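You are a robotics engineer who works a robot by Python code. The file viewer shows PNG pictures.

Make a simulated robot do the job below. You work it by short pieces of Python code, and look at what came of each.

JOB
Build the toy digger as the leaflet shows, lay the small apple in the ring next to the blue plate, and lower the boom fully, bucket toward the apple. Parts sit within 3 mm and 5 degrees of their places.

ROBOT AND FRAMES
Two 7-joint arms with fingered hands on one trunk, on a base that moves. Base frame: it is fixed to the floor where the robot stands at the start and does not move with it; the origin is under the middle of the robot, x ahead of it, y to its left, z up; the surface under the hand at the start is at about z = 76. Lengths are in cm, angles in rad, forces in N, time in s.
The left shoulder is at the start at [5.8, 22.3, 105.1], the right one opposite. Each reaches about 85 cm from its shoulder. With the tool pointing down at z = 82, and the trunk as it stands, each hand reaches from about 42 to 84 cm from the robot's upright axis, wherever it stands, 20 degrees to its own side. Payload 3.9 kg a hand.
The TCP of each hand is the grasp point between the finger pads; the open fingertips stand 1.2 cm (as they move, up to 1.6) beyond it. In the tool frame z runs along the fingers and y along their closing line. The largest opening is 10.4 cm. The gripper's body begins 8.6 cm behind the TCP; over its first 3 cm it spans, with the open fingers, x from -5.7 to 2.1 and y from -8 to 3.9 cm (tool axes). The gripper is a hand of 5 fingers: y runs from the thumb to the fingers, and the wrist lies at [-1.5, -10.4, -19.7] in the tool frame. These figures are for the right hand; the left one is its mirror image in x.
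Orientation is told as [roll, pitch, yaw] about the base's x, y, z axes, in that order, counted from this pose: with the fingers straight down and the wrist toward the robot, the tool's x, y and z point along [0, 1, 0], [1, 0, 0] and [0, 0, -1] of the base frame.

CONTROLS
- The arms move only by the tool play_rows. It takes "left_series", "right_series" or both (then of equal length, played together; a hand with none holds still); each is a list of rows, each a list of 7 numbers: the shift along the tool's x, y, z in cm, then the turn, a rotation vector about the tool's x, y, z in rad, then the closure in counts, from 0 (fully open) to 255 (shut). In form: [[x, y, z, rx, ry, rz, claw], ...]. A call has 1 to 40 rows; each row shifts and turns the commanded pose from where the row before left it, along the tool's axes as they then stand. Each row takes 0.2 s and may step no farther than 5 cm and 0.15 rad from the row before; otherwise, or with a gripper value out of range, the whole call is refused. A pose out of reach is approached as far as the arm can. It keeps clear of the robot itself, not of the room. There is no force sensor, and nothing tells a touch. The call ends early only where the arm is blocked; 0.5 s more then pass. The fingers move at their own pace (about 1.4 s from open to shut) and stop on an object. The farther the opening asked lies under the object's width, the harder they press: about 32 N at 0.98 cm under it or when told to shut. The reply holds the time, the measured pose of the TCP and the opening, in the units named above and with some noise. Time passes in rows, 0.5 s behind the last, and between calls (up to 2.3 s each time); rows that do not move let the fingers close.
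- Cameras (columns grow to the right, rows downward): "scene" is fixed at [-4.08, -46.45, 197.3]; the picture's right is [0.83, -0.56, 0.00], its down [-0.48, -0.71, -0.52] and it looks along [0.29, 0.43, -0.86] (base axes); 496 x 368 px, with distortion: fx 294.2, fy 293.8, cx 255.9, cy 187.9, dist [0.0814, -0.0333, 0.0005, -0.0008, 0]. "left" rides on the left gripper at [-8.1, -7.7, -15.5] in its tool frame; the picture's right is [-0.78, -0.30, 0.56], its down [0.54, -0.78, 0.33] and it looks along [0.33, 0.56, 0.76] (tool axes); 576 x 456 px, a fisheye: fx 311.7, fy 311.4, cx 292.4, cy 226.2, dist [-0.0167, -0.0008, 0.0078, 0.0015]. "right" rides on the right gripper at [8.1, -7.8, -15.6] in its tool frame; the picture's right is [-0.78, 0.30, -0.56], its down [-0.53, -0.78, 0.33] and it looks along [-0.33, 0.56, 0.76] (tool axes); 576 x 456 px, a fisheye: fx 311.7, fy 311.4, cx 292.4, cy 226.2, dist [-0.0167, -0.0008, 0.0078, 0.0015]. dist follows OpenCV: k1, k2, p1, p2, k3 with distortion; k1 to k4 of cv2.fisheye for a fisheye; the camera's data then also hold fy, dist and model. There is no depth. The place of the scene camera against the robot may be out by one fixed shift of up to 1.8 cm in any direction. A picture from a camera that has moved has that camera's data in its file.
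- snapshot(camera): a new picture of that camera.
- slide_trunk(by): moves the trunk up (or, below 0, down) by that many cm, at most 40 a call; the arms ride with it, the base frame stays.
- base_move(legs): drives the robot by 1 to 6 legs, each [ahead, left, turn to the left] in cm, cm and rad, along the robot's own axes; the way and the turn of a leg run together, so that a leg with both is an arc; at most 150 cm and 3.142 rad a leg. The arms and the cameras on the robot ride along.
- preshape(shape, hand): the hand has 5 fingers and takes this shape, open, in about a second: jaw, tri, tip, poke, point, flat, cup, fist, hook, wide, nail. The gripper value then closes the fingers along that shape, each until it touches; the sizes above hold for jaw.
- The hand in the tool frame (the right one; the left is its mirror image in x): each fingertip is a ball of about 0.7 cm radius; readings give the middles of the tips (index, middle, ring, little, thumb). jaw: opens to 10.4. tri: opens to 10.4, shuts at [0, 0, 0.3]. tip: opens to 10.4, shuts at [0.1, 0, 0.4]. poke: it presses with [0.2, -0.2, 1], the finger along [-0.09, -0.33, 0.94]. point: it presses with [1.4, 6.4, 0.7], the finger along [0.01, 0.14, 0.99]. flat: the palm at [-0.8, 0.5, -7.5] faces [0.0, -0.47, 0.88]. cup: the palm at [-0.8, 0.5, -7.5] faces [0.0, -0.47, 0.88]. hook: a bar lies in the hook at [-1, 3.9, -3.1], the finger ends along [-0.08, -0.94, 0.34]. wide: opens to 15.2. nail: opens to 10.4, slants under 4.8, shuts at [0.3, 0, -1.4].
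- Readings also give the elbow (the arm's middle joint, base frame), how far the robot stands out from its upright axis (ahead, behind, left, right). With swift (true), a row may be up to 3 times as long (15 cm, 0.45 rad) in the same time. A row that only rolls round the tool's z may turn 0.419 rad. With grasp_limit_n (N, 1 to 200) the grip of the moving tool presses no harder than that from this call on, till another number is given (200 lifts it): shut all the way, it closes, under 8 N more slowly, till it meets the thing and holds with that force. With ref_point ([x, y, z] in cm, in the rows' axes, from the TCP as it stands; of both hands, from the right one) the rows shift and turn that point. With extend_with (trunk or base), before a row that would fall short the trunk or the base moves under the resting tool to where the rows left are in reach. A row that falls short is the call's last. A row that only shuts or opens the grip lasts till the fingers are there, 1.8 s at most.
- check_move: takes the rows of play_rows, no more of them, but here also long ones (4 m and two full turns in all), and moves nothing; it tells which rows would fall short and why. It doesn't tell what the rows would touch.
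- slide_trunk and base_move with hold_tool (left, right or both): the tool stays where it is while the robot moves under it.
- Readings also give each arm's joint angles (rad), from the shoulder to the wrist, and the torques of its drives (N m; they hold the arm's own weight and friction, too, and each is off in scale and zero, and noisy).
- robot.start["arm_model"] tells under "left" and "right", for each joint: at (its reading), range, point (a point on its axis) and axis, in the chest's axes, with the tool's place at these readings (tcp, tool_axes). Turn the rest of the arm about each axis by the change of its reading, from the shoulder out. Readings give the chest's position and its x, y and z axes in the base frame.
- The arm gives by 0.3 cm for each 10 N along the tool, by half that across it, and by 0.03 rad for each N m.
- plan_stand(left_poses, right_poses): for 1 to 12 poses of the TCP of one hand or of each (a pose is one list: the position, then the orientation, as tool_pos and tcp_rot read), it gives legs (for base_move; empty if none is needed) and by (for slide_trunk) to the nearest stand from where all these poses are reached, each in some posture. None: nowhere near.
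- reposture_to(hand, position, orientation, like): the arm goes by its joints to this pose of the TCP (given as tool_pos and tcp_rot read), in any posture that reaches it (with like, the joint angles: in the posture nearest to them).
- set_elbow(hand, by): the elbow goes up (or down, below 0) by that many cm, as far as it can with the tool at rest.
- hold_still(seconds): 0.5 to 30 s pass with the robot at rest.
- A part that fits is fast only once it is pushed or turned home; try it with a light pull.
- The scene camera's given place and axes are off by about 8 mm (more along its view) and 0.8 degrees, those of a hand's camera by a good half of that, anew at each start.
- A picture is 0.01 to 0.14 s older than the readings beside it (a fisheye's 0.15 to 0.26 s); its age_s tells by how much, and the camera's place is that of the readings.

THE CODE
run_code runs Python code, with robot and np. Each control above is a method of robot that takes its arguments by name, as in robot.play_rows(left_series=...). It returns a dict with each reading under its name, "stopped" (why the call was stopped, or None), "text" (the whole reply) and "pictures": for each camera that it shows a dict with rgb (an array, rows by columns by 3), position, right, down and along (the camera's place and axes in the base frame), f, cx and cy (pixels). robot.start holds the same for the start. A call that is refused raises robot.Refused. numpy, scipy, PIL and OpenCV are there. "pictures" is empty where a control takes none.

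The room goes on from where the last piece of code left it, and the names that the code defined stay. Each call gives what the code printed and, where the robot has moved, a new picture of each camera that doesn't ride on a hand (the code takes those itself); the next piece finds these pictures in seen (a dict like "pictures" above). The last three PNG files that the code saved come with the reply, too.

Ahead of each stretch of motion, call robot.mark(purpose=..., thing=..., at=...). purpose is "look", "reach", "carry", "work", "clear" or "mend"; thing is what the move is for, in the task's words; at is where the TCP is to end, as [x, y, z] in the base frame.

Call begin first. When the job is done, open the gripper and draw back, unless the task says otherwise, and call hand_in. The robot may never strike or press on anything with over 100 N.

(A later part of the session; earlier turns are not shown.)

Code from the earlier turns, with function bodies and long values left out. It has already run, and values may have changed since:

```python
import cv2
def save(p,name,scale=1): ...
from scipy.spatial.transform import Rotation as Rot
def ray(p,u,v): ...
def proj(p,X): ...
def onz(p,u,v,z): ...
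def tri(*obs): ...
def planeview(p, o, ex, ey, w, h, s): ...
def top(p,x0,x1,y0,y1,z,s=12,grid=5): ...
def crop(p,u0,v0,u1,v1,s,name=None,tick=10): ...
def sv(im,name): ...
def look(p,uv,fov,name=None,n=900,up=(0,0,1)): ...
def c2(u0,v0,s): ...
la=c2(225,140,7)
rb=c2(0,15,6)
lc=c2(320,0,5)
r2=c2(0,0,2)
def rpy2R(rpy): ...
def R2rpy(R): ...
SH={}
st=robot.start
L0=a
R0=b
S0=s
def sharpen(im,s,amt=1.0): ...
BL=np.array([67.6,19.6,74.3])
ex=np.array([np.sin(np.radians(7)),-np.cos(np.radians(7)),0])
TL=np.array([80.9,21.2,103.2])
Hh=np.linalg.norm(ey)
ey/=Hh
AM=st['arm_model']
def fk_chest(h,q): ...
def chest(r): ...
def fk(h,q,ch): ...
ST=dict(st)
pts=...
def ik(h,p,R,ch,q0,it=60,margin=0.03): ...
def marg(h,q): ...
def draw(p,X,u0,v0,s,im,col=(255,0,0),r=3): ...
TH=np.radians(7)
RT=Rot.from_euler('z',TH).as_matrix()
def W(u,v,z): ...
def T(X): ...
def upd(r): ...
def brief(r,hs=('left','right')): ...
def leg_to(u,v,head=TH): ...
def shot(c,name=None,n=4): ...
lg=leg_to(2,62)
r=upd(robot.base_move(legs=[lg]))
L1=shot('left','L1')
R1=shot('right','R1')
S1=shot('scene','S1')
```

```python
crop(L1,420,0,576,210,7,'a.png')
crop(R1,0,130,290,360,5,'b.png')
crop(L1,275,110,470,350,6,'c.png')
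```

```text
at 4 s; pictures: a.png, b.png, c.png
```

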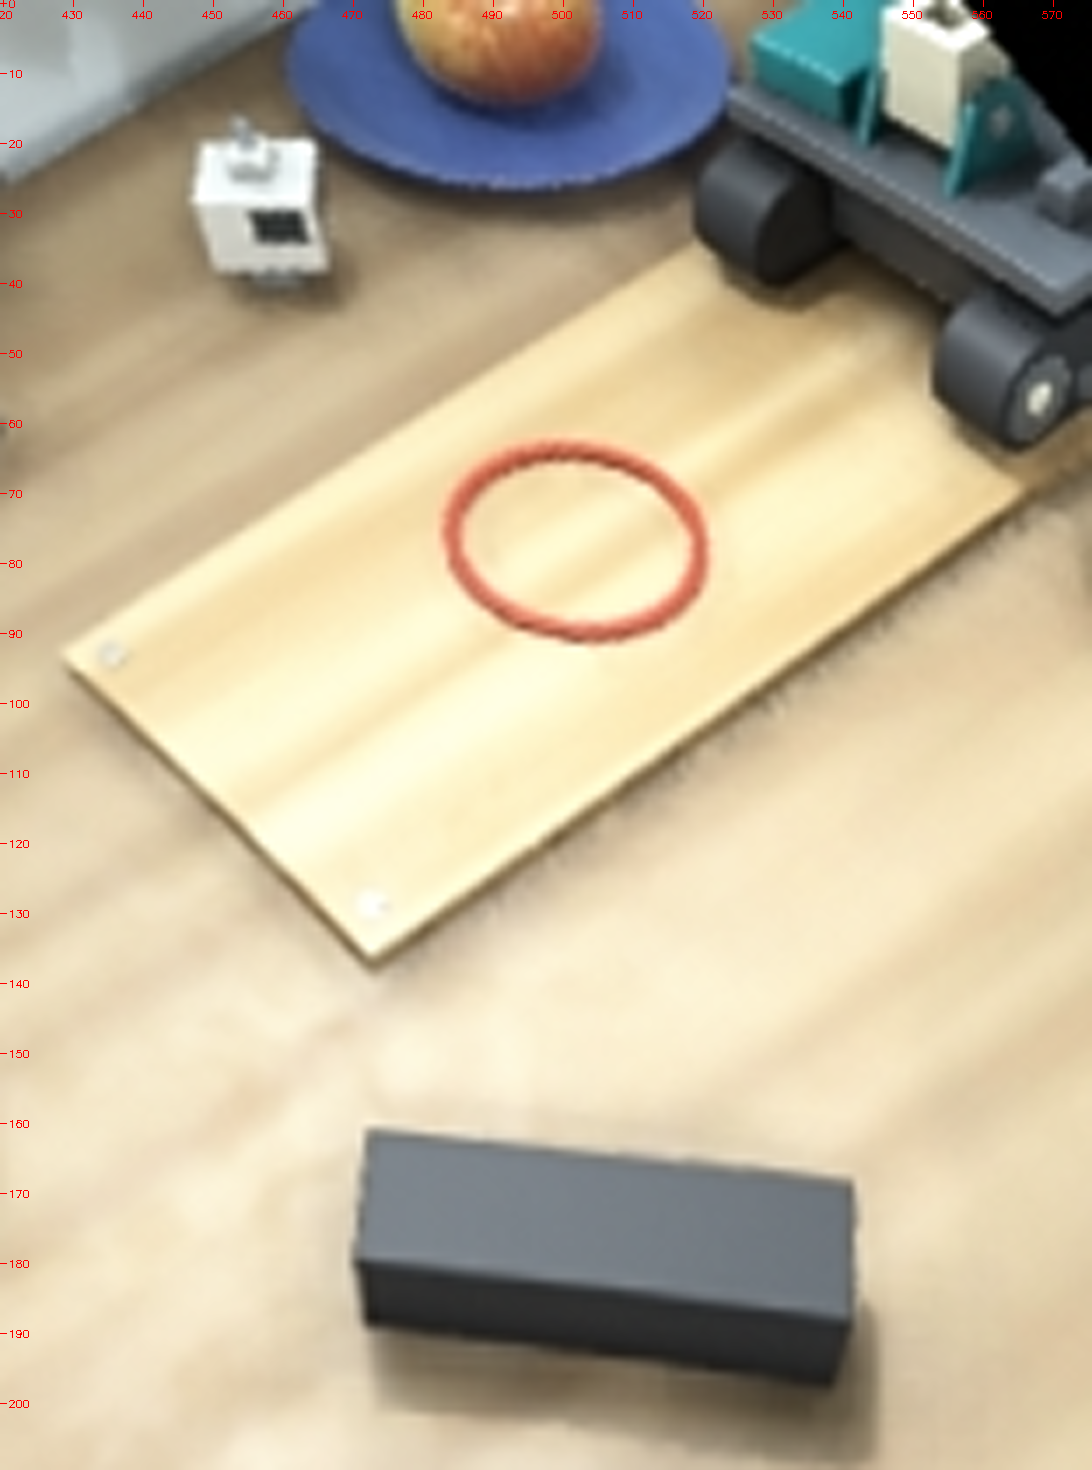

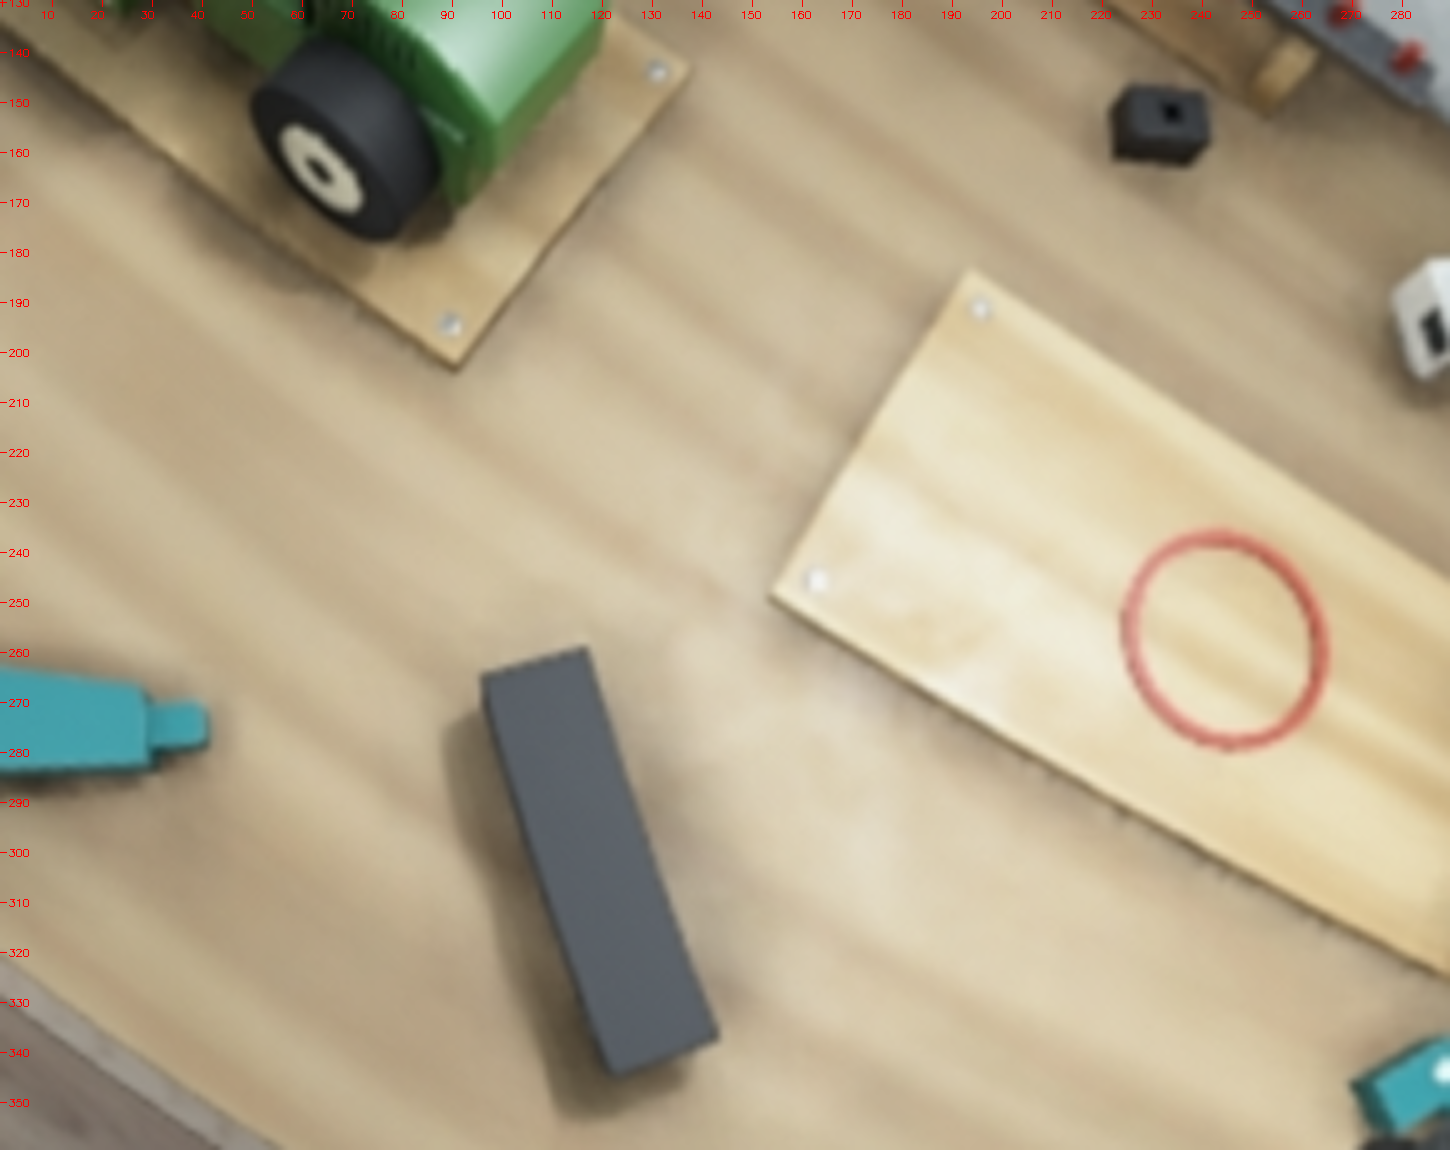

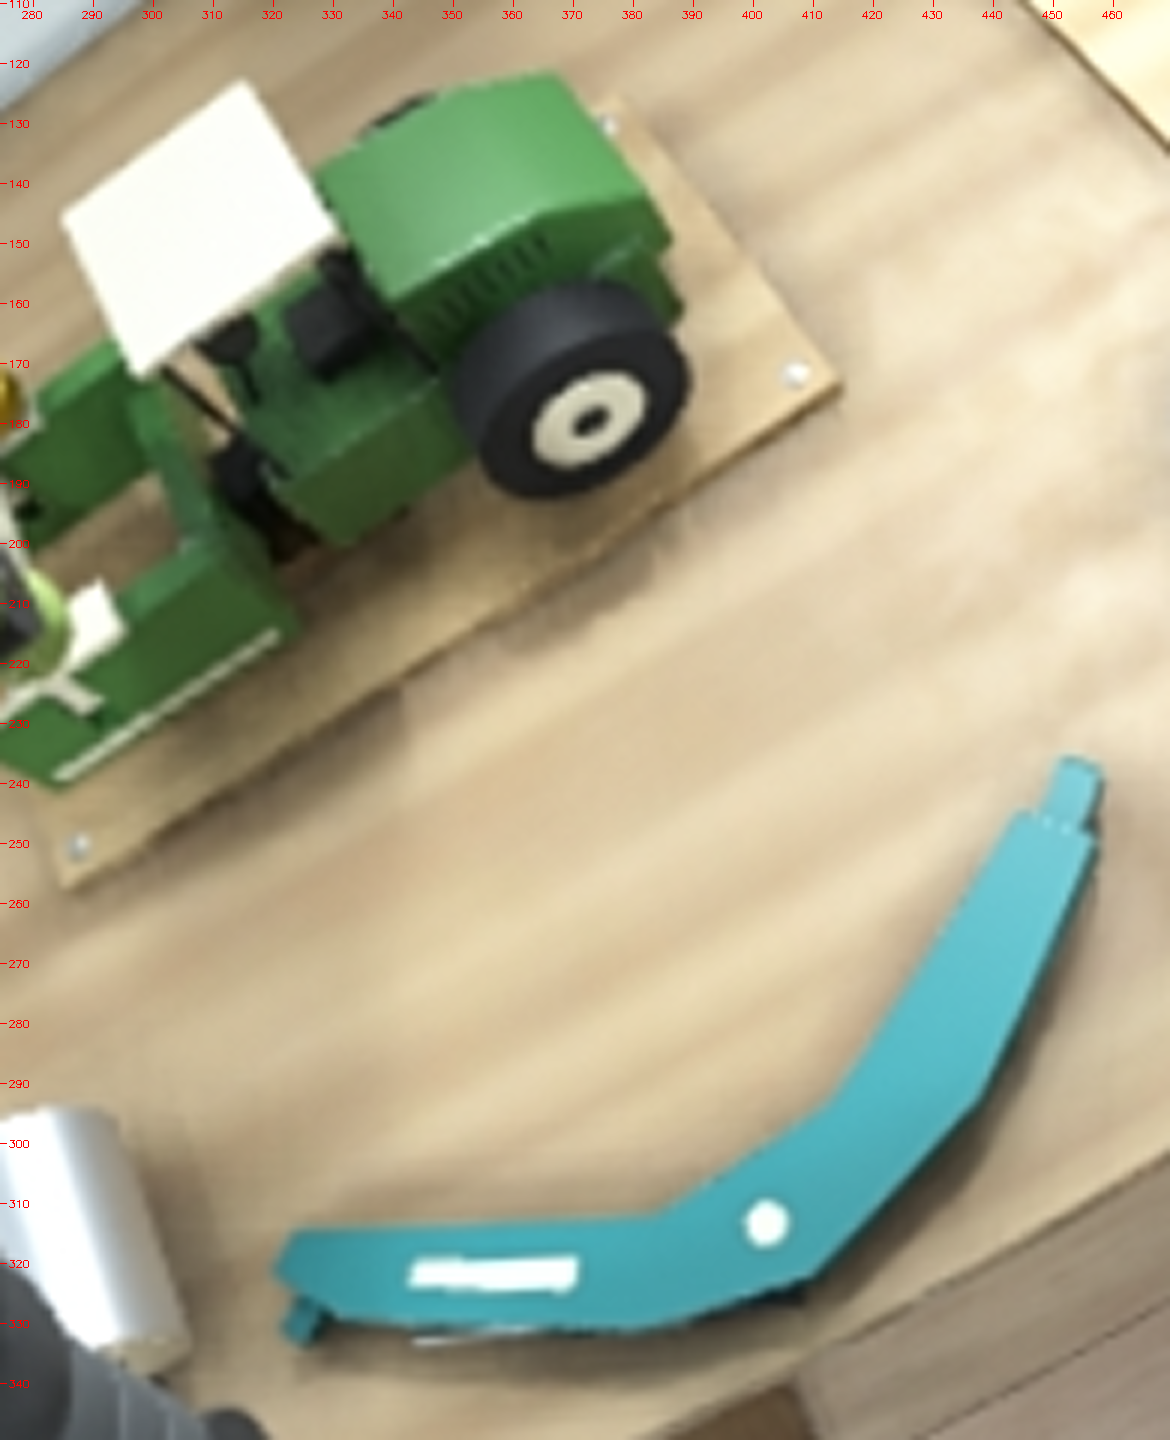

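```python
crop(L0,125,325,260,456,8,'a.png')
crop(R1,265,170,480,456,5,'b.png')
crop(R0,30,190,250,365,6,'c.png')
```

```text
at 4 s; pictures: a.png, b.png, c.png
```

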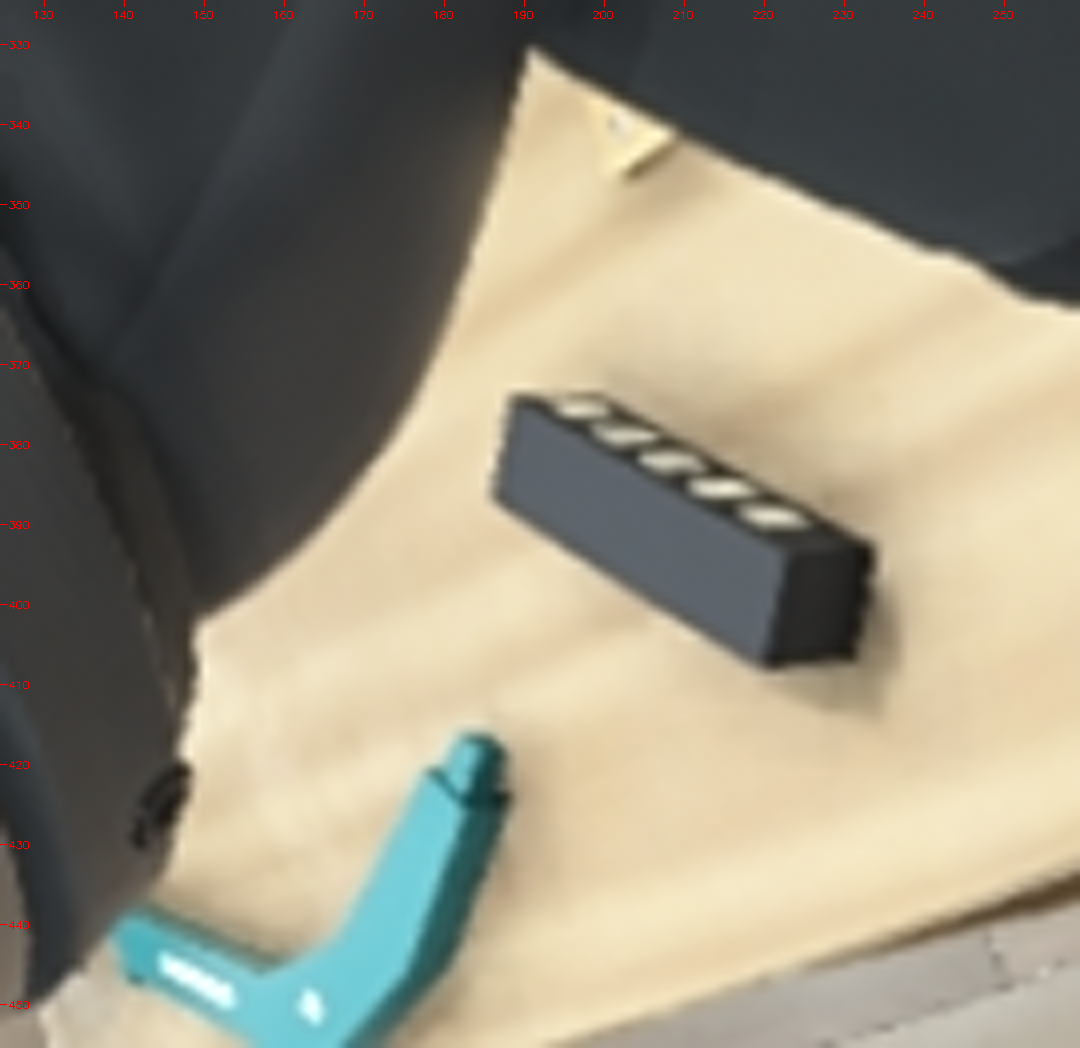

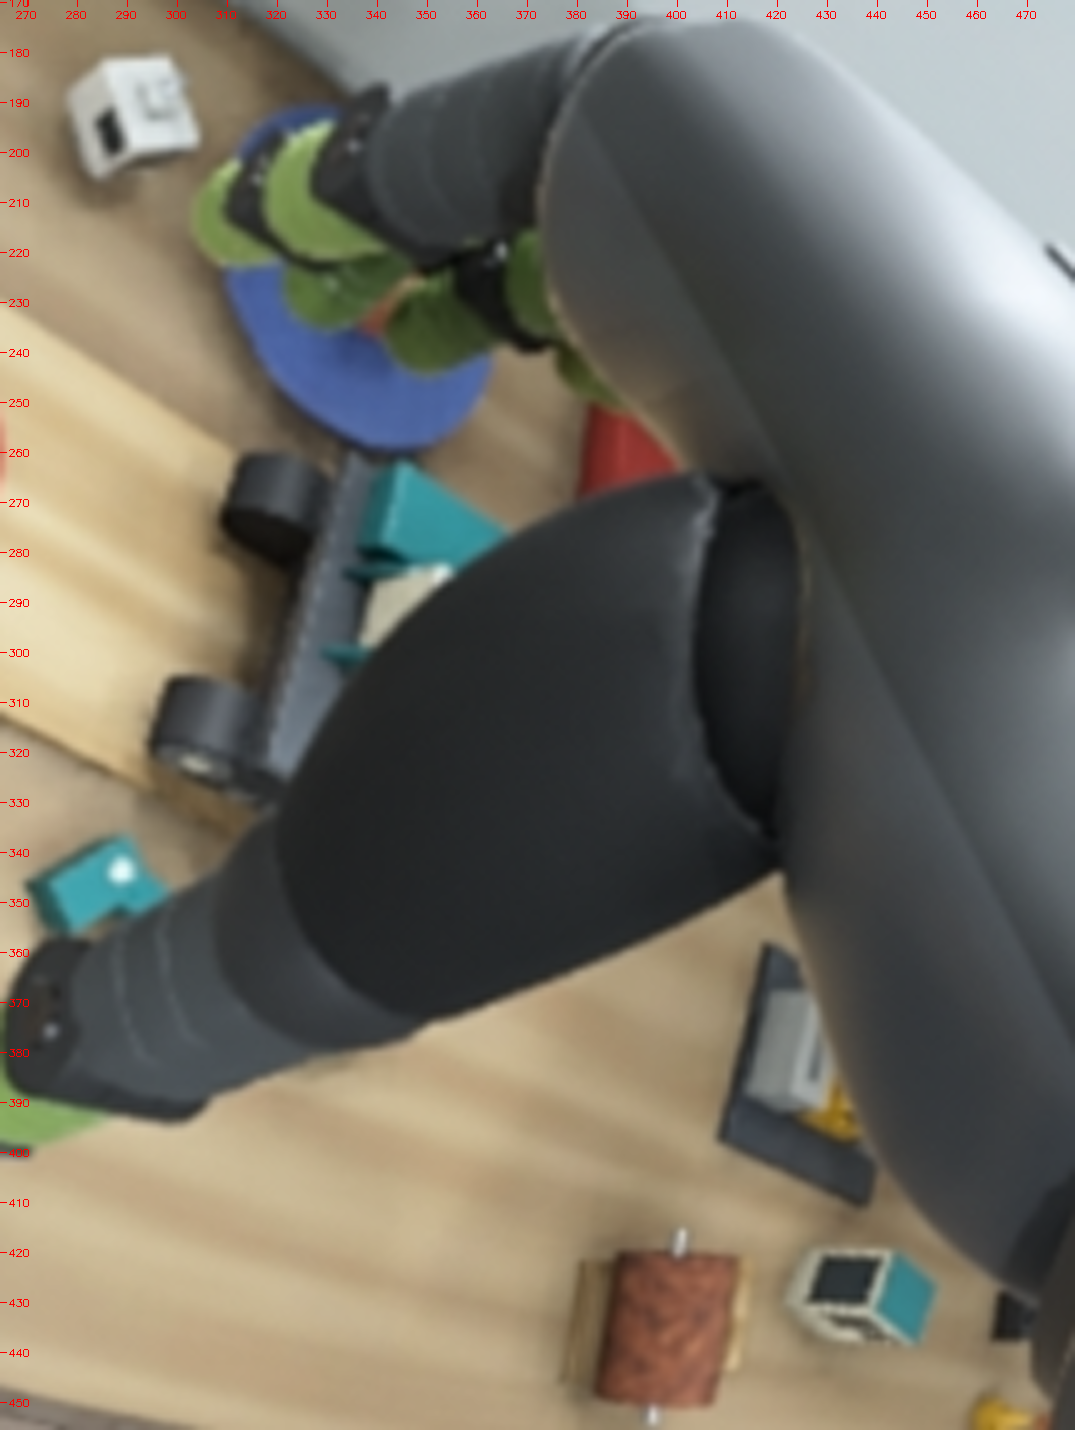

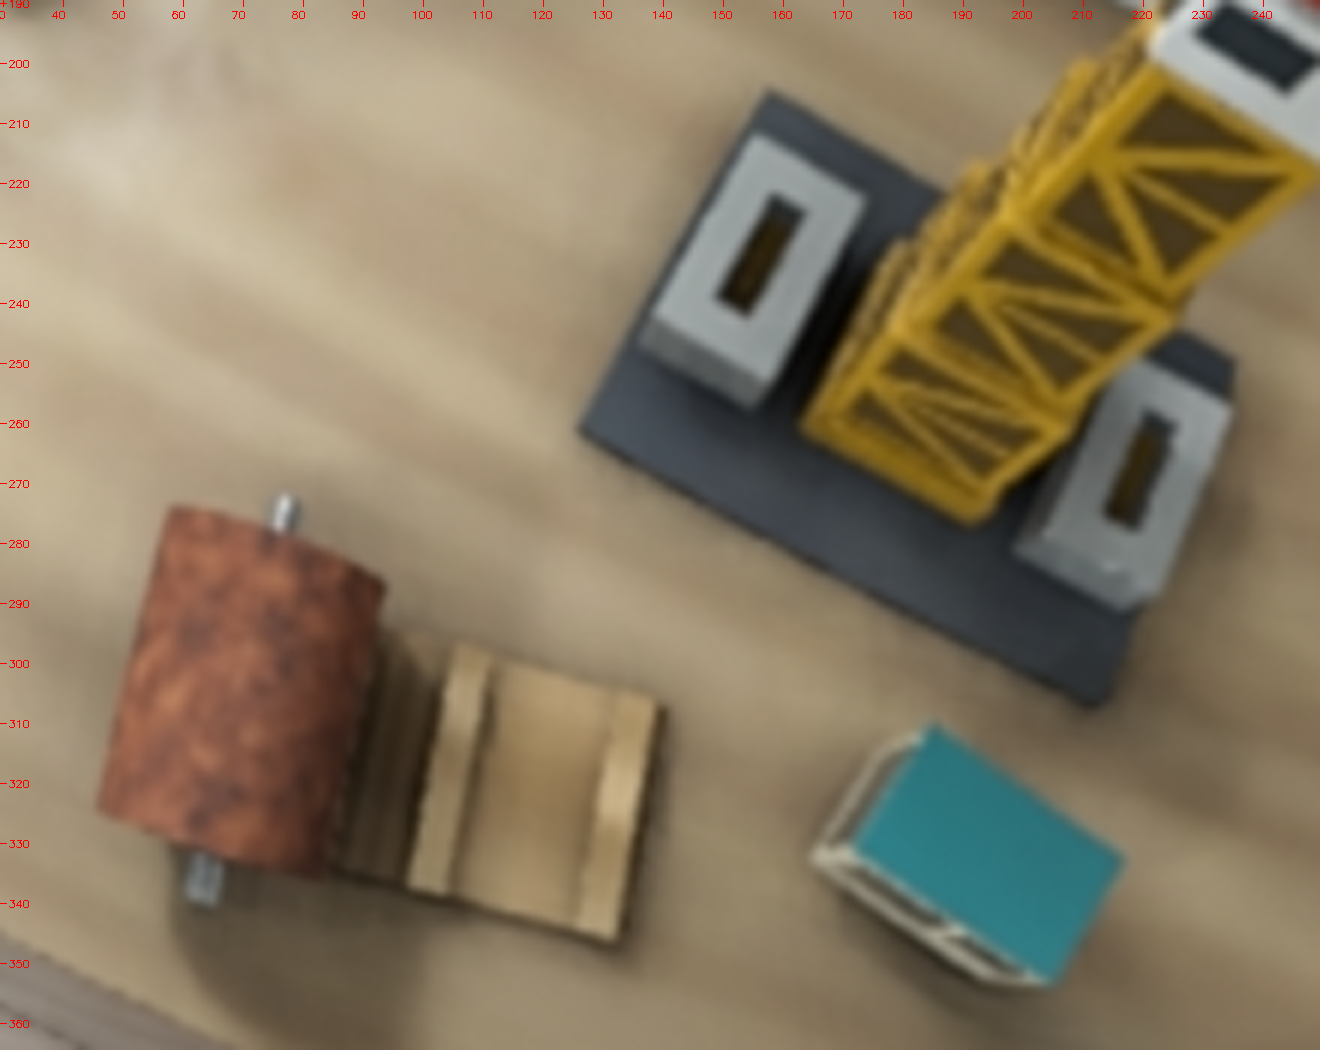

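```python
from scipy.optimize import least_squares
OBS={}
def ob(shotname,cf,d,w=0.5):
    for k,xy in d.items(): OBS.setdefault(k,{})[shotname]=(*cf(*xy),w)
for k,(a_,b_) in pts.items():
    if k in('jib tip','hook','crane base','hood far rear','hood near rear','leaflet bl'): continue
    OBS[k]={'L0':(*a_,0.5),'R0':(*b_,0.5)}
ob('L0',la,{'hubF':(425,930),'stick dot2':(481,1096),'stick dot1':(832,941),'pin':(325,657)})
ob('L0',lc,{'crane b1':(777,808),'crane b2':(588,618),'crane b3':(1076,573),'slot1':(710,624)})
ob('L0',c2(125,325,8),{'cw1':(512,398),'cw2':(495,497),'cw3':(766,666),'cw4':(788,548),'screwFN':(620,125),'boom dot':(313,1006),'cw3b':(855,657)})
ob('L1',c2(420,0,7),{'cw1':(367,1129),'cw2':(355,1258),'cw3':(853,1320),'cw4':(854,1181),'cw3b':(832,1386),'screwFN':(372,904),'screwFF':(112,654),'ring':(576,541),'hubF':(1039,397),'pin':(1000,121)})
ob('L1',c2(275,110,6),{'rscrew1':(795,375),'rscrew2':(607,126),'rhub':(591,422),'boom dot':(766,1223),'roof1':(243,79),'roof2':(60,216),'roof3':(139,378),'roof4':(341,229)})
ob('R1',c2(0,130,5),{'cw1':(587,646),'cw2':(481,676),'cw3':(615,1078),'cw4':(720,1039),'screwFN':(816,579),'screwFF':(980,309),'ring':(1224,640),'rscrew1':(450,325),'rscrew2':(657,72),'rhub':(320,171)})
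ob('R1',r2,{'roof1':(187,158),'roof2':(131,120),'roof3':(66,170),'roof4':(122,213)},0.8)
ob('R1',c2(265,170,5),{'hubF':(197,764),'stick dot2':(121,871),'crane b1':(719,1138),'crane b2':(767,943),'crane b3':(870,1203),'cab roof a':(875,1300),'cab roof b':(895,1250),'cab roof c':(937,1292),'cab roof d':(918,1343)})
ob('R0',c2(30,190,6),{'crane b1':(578,428),'crane b2':(768,89),'crane b3':(1104,708),'slot1':(762,256),'cab roof a':(853,850),'cab roof b':(932,722),'cab roof c':(1127,860),'cab roof d':(1054,984)})
CAL={'left':np.zeros(6),'right':np.zeros(6),'scene':np.zeros(6)}
DP={}
def campose(p,c,dp=None):
    raw=p['raw']; M=np.stack([raw['right'],raw['down'],raw['along']],1); U,_,Vt=np.linalg.svd(M); M=U@Vt
    pos=raw['position']+M@c[:3]; M2=M@Rot.from_rotvec(c[3:]).as_matrix()
    if dp is not None: pos=pos+dp[:3]; M2=Rot.from_rotvec(dp[3:]).as_matrix()@M2
    return {'position':pos,'right':M2[:,0],'down':M2[:,1],'along':M2[:,2]}
def applycal(p,name=None): p.update(campose(p,CAL[p['cam']],DP.get(name)))
LM={}
def bundle(verbose=True,sp=0.06,sr=0.002,extra=None):
    keys=[k for k in OBS if len(OBS[k])>=2]
    shots=sorted({s for k in keys for s in OBS[k]})
    X0=[tri(*[(SH[s],o[0],o[1]) for s,o in OBS[k].items()])[0] for k in keys]
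    cams=['left','right','scene']
    x0=np.r_[np.concatenate([CAL[c] for c in cams]),np.zeros(6*len(shots)),np.ravel(X0)]
    idx={s:[i for i,k in enumerate(keys) if s in OBS[k]] for s in shots}
    uvw={s:np.array([OBS[keys[i]][s] for i in idx[s]]) for s in shots}
    def res(x,det=False):
        C={c:x[6*i:6*i+6] for i,c in enumerate(cams)}; D=x[18:18+6*len(shots)].reshape(-1,6); X=x[18+6*len(shots):].reshape(-1,3)
        out=[];dd={}
        for j,s in enumerate(shots):
            p=dict(SH[s]); p.update(campose(p,C[p['cam']],D[j]))
            e=proj(p,X[idx[s]])-uvw[s][:,:2]; dd[s]=e; e=e/uvw[s][:,2:3]
            n=np.linalg.norm(e,axis=1,keepdims=True); e=e/(1+(n/3)**2)**0.25
            out.append(e.ravel())
            out.append(D[j]/(np.r_[[sp]*3,[sr]*3] if p['cam']!='scene' else 1e-4))
        for c in cams: out.append(C[c]/(np.r_[[0.35]*3,[0.006]*3] if c!='scene' else np.r_[[1.5]*3,[0.012]*3]))
        if extra: out.append(extra(dict(zip(keys,X)),C))
        return dd if det else np.concatenate(out)
    sol=least_squares(res,x0,x_scale='jac'); x=sol.x
    cov=np.linalg.pinv(sol.jac.T@sol.jac); sd=np.sqrt(np.diag(cov))
    for i,c in enumerate(cams):
        CAL[c]=x[6*i:6*i+6].copy(); print(c,CAL[c].round(4),'+-',sd[6*i:6*i+6].round(4))
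    for j,s in enumerate(shots): DP[s]=x[18+6*j:24+6*j].copy()
    for s in SH: applycal(SH[s],s)
    X=x[18+6*len(shots):].reshape(-1,3); dd=res(x,True)
    for i,k in enumerate(keys):
        LM[k]=X[i]
        errs={s:round(float(np.linalg.norm(dd[s][idx[s].index(i)])),1) for s in OBS[k]}
        if verbose or max(errs.values())>1.5: print(k,T(X[i]).round(2),errs)
    print('cost',sol.cost,'n',len(sol.fun)-len(x))
bundle()
```

```text
Traceback (most recent call last):
  File "code14", line 6, in <module>
    for k,(a_,b_) in pts.items():
                     ^^^^^^^^^
AttributeError: 'numpy.ndarray' object has no attribute 'items'. Did you mean: 'item'?
at 4 s; pictures: none, as the robot has not moved
```

```python
ob('L0',la,{'screw far':(771,229),'screw near':(994,514),'deck far rear':(628,154),'deck near rear':(868,470),'exhaust':(388,248),'stem':(122,256),'apple c':(178,285),'hub':(813,618)})
ob('R0',rb,{'screw far':(454,643),'screw near':(232,947),'deck far rear':(426,492),'deck near rear':(155,825),'exhaust':(229,328),'stem':(329,110),'apple c':(331,168),'hub':(81,847)})
ob('L0',lc,{'cab roof a':(1130,695),'cab roof b':(1064,612),'cab roof c':(1187,545),'cab roof d':(1256,627)})
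ob('L0',la,{'hubF':(425,930),'stick dot2':(481,1096),'stick dot1':(832,941),'pin':(325,657)})
ob('L0',lc,{'crane b1':(777,808),'crane b2':(588,618),'crane b3':(1076,573),'slot1':(710,624)})
ob('L0',c2(125,325,8),{'cw1':(512,398),'cw2':(495,497),'cw3':(766,666),'cw4':(788,548),'screwFN':(620,125),'boom dot':(313,1006),'cw3b':(855,657)})
ob('L1',c2(420,0,7),{'cw1':(367,1129),'cw2':(355,1258),'cw3':(853,1320),'cw4':(854,1181),'cw3b':(832,1386),'screwFN':(372,904),'screwFF':(112,654),'ring':(576,541),'hubF':(1039,397),'pin':(1000,121)})
ob('L1',c2(275,110,6),{'rscrew1':(795,375),'rscrew2':(607,126),'rhub':(591,422),'boom dot':(766,1223),'roof1':(243,79),'roof2':(60,216),'roof3':(139,378),'roof4':(341,229)})
ob('R1',c2(0,130,5),{'cw1':(587,646),'cw2':(481,676),'cw3':(615,1078),'cw4':(720,1039),'screwFN':(816,579),'screwFF':(980,309),'ring':(1224,640),'rscrew1':(450,325),'rscrew2':(657,72),'rhub':(320,171)})
ob('R1',r2,{'roof1':(187,158),'roof2':(131,120),'roof3':(66,170),'roof4':(122,213)},0.8)
ob('R1',c2(265,170,5),{'hubF':(197,764),'stick dot2':(121,871),'crane b1':(719,1138),'crane b2':(767,943),'crane b3':(870,1203),'cab roof a':(875,1300),'cab roof b':(895,1250),'cab roof c':(937,1292),'cab roof d':(918,1343)})
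ob('R0',c2(30,190,6),{'crane b1':(578,428),'crane b2':(768,89),'crane b3':(1104,708),'slot1':(762,256),'cab roof a':(853,850),'cab roof b':(932,722),'cab roof c':(1127,860),'cab roof d':(1054,984)})
CAL={'left':np.zeros(6),'right':np.zeros(6),'scene':np.zeros(6)}
DP={}
def campose(p,c,dp=None):
    raw=p['raw']; M=np.stack([raw['right'],raw['down'],raw['along']],1); U,_,Vt=np.linalg.svd(M); M=U@Vt
    pos=raw['position']+M@c[:3]; M2=M@Rot.from_rotvec(c[3:]).as_matrix()
    if dp is not None: pos=pos+dp[:3]; M2=Rot.from_rotvec(dp[3:]).as_matrix()@M2
    return {'position':pos,'right':M2[:,0],'down':M2[:,1],'along':M2[:,2]}
def applycal(p,name=None): p.update(campose(p,CAL[p['cam']],DP.get(name)))
LM={}
def bundle(verbose=True,sp=0.06,sr=0.002,extra=None):
    keys=[k for k in OBS if len(OBS[k])>=2]
    shots=sorted({s for k in keys for s in OBS[k]})
    X0=[tri(*[(SH[s],o[0],o[1]) for s,o in OBS[k].items()])[0] for k in keys]
    cams=['left','right','scene']
    x0=np.r_[np.concatenate([CAL[c] for c in cams]),np.zeros(6*len(shots)),np.ravel(X0)]
    idx={s:[i for i,k in enumerate(keys) if s in OBS[k]] for s in shots}
    uvw={s:np.array([OBS[keys[i]][s] for i in idx[s]]) for s in shots}
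    def res(x,det=False):
        C={c:x[6*i:6*i+6] for i,c in enumerate(cams)}; D=x[18:18+6*len(shots)].reshape(-1,6); X=x[18+6*len(shots):].reshape(-1,3)
        out=[];dd={}
        for j,s in enumerate(shots):
            p=dict(SH[s]); p.update(campose(p,C[p['cam']],D[j]))
            e=proj(p,X[idx[s]])-uvw[s][:,:2]; dd[s]=e; e=e/uvw[s][:,2:3]
            n=np.linalg.norm(e,axis=1,keepdims=True); e=e/(1+(n/3)**2)**0.25
            out.append(e.ravel())
            out.append(D[j]/(np.r_[[sp]*3,[sr]*3] if p['cam']!='scene' else 1e-4))
        for c in cams: out.append(C[c]/(np.r_[[0.35]*3,[0.006]*3] if c!='scene' else np.r_[[1.5]*3,[0.012]*3]))
        if extra: out.append(extra(dict(zip(keys,X)),C))
        return dd if det else np.concatenate(out)
    sol=least_squares(res,x0,x_scale='jac'); x=sol.x
    cov=np.linalg.pinv(sol.jac.T@sol.jac); sd=np.sqrt(np.diag(cov))
    for i,c in enumerate(cams):
        CAL[c]=x[6*i:6*i+6].copy(); print(c,CAL[c].round(4),'+-',sd[6*i:6*i+6].round(4))
    for j,s in enumerate(shots): DP[s]=x[18+6*j:24+6*j].copy()
    for s in SH: applycal(SH[s],s)
    X=x[18+6*len(shots):].reshape(-1,3); dd=res(x,True)
    for i,k in enumerate(keys):
        LM[k]=X[i]
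        errs={s:round(float(np.linalg.norm(dd[s][idx[s].index(i)])),1) for s in OBS[k]}
        if verbose or max(errs.values())>1.5: print(k,T(X[i]).round(2),errs)
    print('cost',sol.cost,'n',len(sol.fun)-len(x))
np.set_printoptions(suppress=True,linewidth=160)
bundle()
```

```text
left [ 0.0224 -0.1527 -0.9589 -0.      0.0026 -0.0066] +- [0.2613 0.2734 0.253  0.0041 0.0037 0.0025]
right [-0.6109 -0.2909  0.6882  0.0003 -0.0028  0.0077] +- [0.2725 0.2654 0.2565 0.0041 0.0037 0.0026]
scene [ 0. -0. -0. -0. -0. -0.] +- [1.5   1.5   1.5   0.012 0.012 0.012]
screw far [66.93 29.4  76.23] {'L0': 0.0, 'R0': 0.0}
screw near [55.37 29.35 76.09] {'L0': 0.3, 'R0': 0.3}
deck far rear [67.17 30.75 81.94] {'L0': 0.2, 'R0': 0.2}
deck near rear [54.93 30.68 81.79] {'L0': 0.1, 'R0': 0.1}
exhaust [65.04 36.22 87.17] {'L0': 0.1, 'R0': 0.1}
stem [78.98 45.3  81.49] {'L0': 0.1, 'R0': 0.1}
apple c [78.93 45.04 79.1 ] {'L0': 0.2, 'R0': 0.2}
hub [54.88 34.2  78.28] {'L0': 0.3, 'R0': 0.2}
cab roof a [41.72 -0.07 81.66] {'L0': 0.2, 'R1': 2.1, 'R0': 0.4}
cab roof b [45.08 -0.89 81.75] {'L0': 0.1, 'R1': 0.1, 'R0': 0.1}
cab roof c [43.61 -6.16 81.94] {'L0': 0.5, 'R1': 1.3, 'R0': 0.2}
cab roof d [40.28 -5.33 81.78] {'L0': 0.3, 'R1': 0.3, 'R0': 0.1}
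hubF [54.66 46.88 78.71] {'L0': 0.6, 'L1': 0.2, 'R1': 0.4}
stick dot2 [50.23 47.87 77.82] {'L0': 0.0, 'R1': 0.0}
pin [58.91 43.61 84.25] {'L0': 0.3, 'L1': 0.3}
crane b1 [49.45  9.14 76.13] {'L0': 0.5, 'R1': 0.4, 'R0': 0.3}
crane b2 [60.25  8.31 76.2 ] {'L0': 0.1, 'R1': 0.4, 'R0': 0.3}
crane b3 [48.16 -6.28 76.4 ] {'L0': 0.3, 'R1': 0.6, 'R0': 0.2}
slot1 [54.72  6.62 79.13] {'L0': 0.3, 'R0': 0.2}
cw1 [48.56 78.72 78.93] {'L0': 0.7, 'L1': 0.2, 'R1': 0.2}
cw2 [46.18 80.9  78.8 ] {'L0': 0.2, 'L1': 0.2, 'R1': 0.2}
cw3 [38.38 72.38 78.89] {'L0': 0.3, 'L1': 0.1, 'R1': 0.1}
cw4 [40.82 70.2  78.95] {'L0': 0.5, 'L1': 0.1, 'R1': 0.2}
screwFN [54.97 73.81 76.5 ] {'L0': 0.2, 'L1': 0.1, 'R1': 0.1}
boom dot [ 34.38 100.27  77.18] {'L0': 0.2, 'L1': 0.1}
cw3b [38.38 72.46 75.69] {'L0': 0.2, 'L1': 0.2}
screwFF [66.63 73.84 76.41] {'L1': 0.0, 'R1': 0.0}
ring [60.7  60.82 76.72] {'L1': 0.0, 'R1': 0.0}
rscrew1 [55.26 88.45 76.29] {'L1': 0.1, 'R1': 0.1}
rscrew2 [67.35 88.5  76.21] {'L1': 0.0, 'R1': 0.0}
rhub [55.56 94.17 79.62] {'L1': 0.1, 'R1': 0.0}
roof1 [64.58 96.43 89.32] {'L1': 0.3, 'R1': 0.6}
roof2 [ 64.72 102.89  89.18] {'L1': 0.2, 'R1': 0.5}
roof3 [ 58.08 102.84  88.98] {'L1': 0.2, 'R1': 0.6}
roof4 [57.77 96.29 89.4 ] {'L1': 0.0, 'R1': 0.0}
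cost 27.63679495060231 n 61
at 4 s; pictures: none, as the robot has not moved
```

```python
def topT(p,u0,u1,v0,v1,z,s=40,grid=1):
    im=planeview(p,W(u1,v1,z),W(0,-1,0),W(-1,0,0),v1-v0,u1-u0,s).copy()
    if grid:
        for x in np.arange(np.ceil(u0/grid)*grid,u1+.01,grid):
            for y in np.arange(np.ceil(v0/grid)*grid,v1+.01,grid):
                cv2.circle(im,(int((v1-y)*s),int((u1-x)*s)),1,(255,0,0),-1)
            cv2.putText(im,'%g'%x,(0,int((u1-x)*s)+4),0,0.4,(255,0,0),1)
        for y in np.arange(np.ceil(v0/grid)*grid,v1+.01,grid):
            cv2.putText(im,'%g'%y,(int((v1-y)*s)-8,10),0,0.4,(255,0,0),1)
    return im
sv(np.hstack([topT(L0,52,72,28,42,81.85,45),topT(R0,52,72,28,42,81.85,45)]),'a.png')
crop(L0,280,155,355,240,14,'b.png',5)
crop(R0,0,60,80,160,12,'c.png',5)
```

```text
at 4 s; pictures: a.png, b.png, c.png
```

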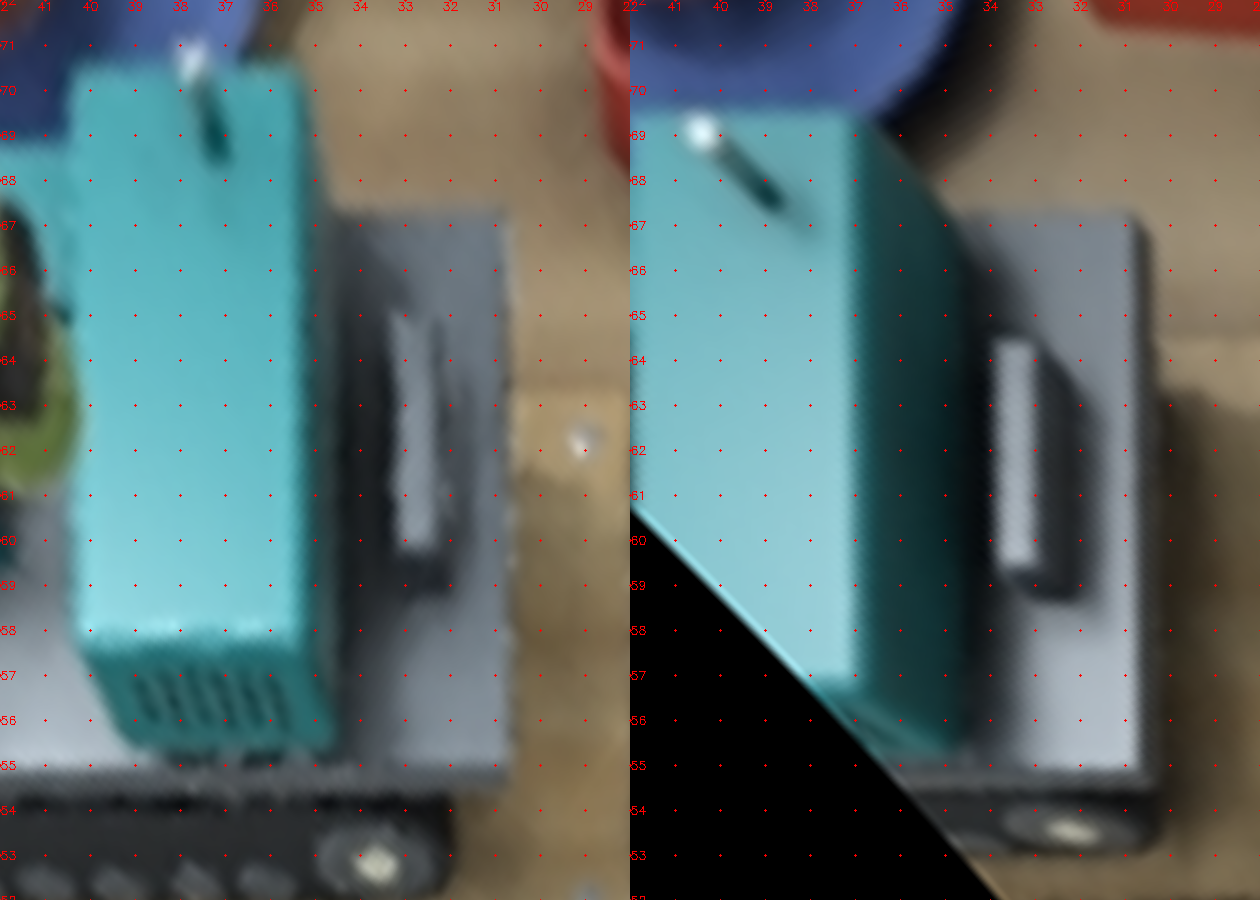

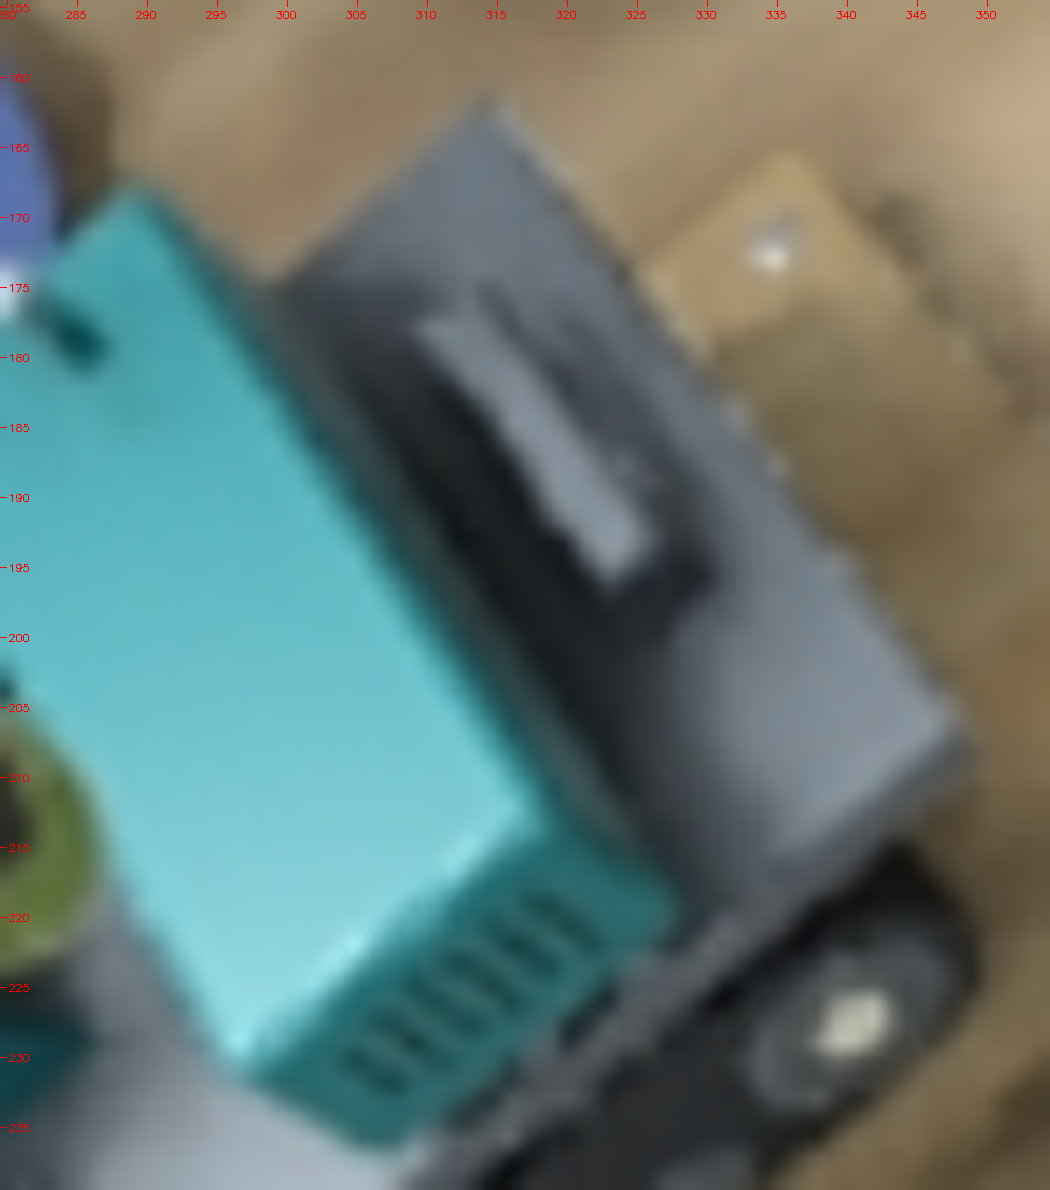

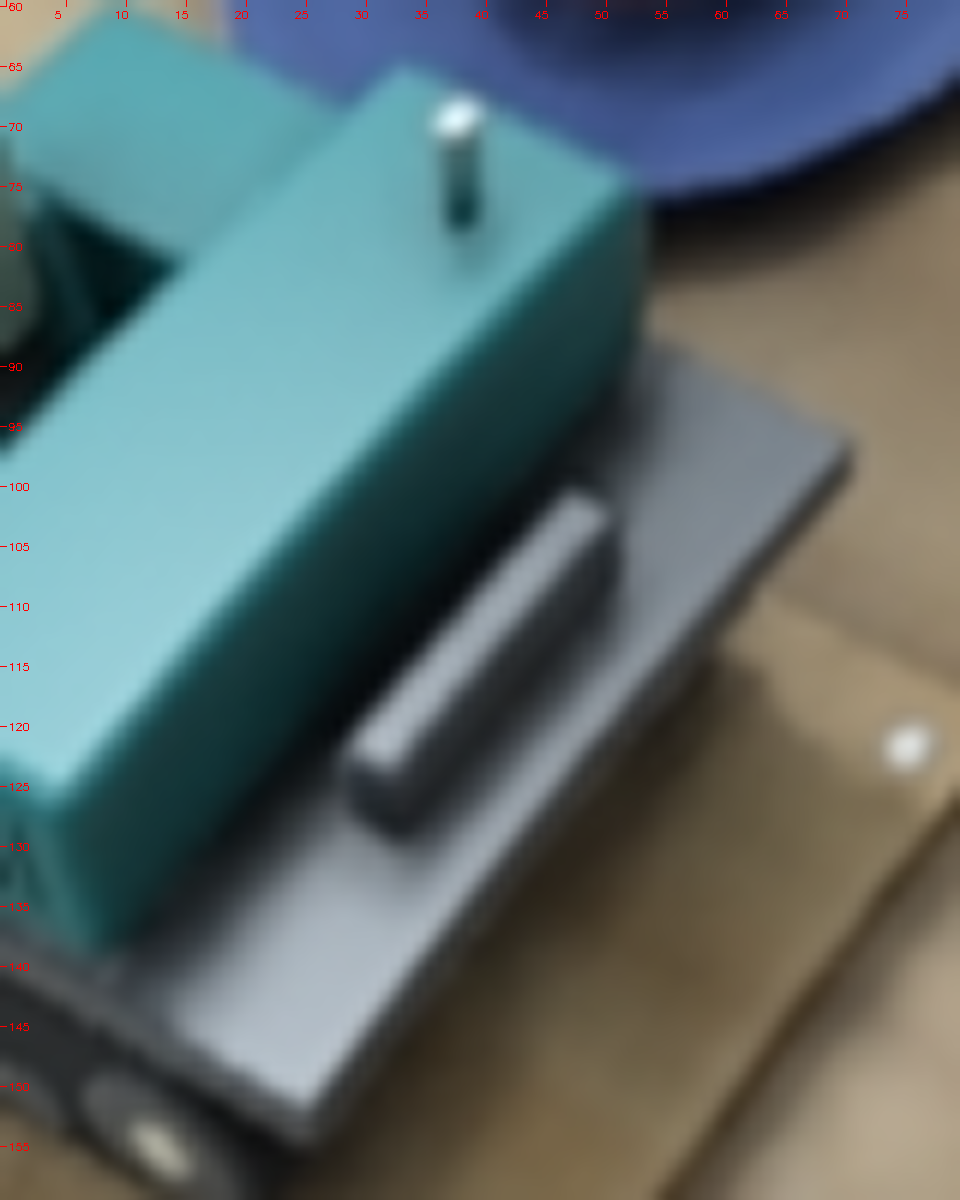

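```python
sv(topT(L1,29,49,82,118,77.6,38),'a.png')
sv(topT(L0,40,54,30,54,77.6,50),'b.png')
sv(np.vstack([topT(L0,29,49,82,118,77.6,30),topT(R1,29,49,82,118,77.6,30)]),'c.png')
print(T(tri((L0,*lc(100,335)),(R0,*rb(500,345)))[0]))
```

```text
[ 54.87981867  19.97385336 103.1212319 ]
at 4 s; pictures: a.png, b.png, c.png
```

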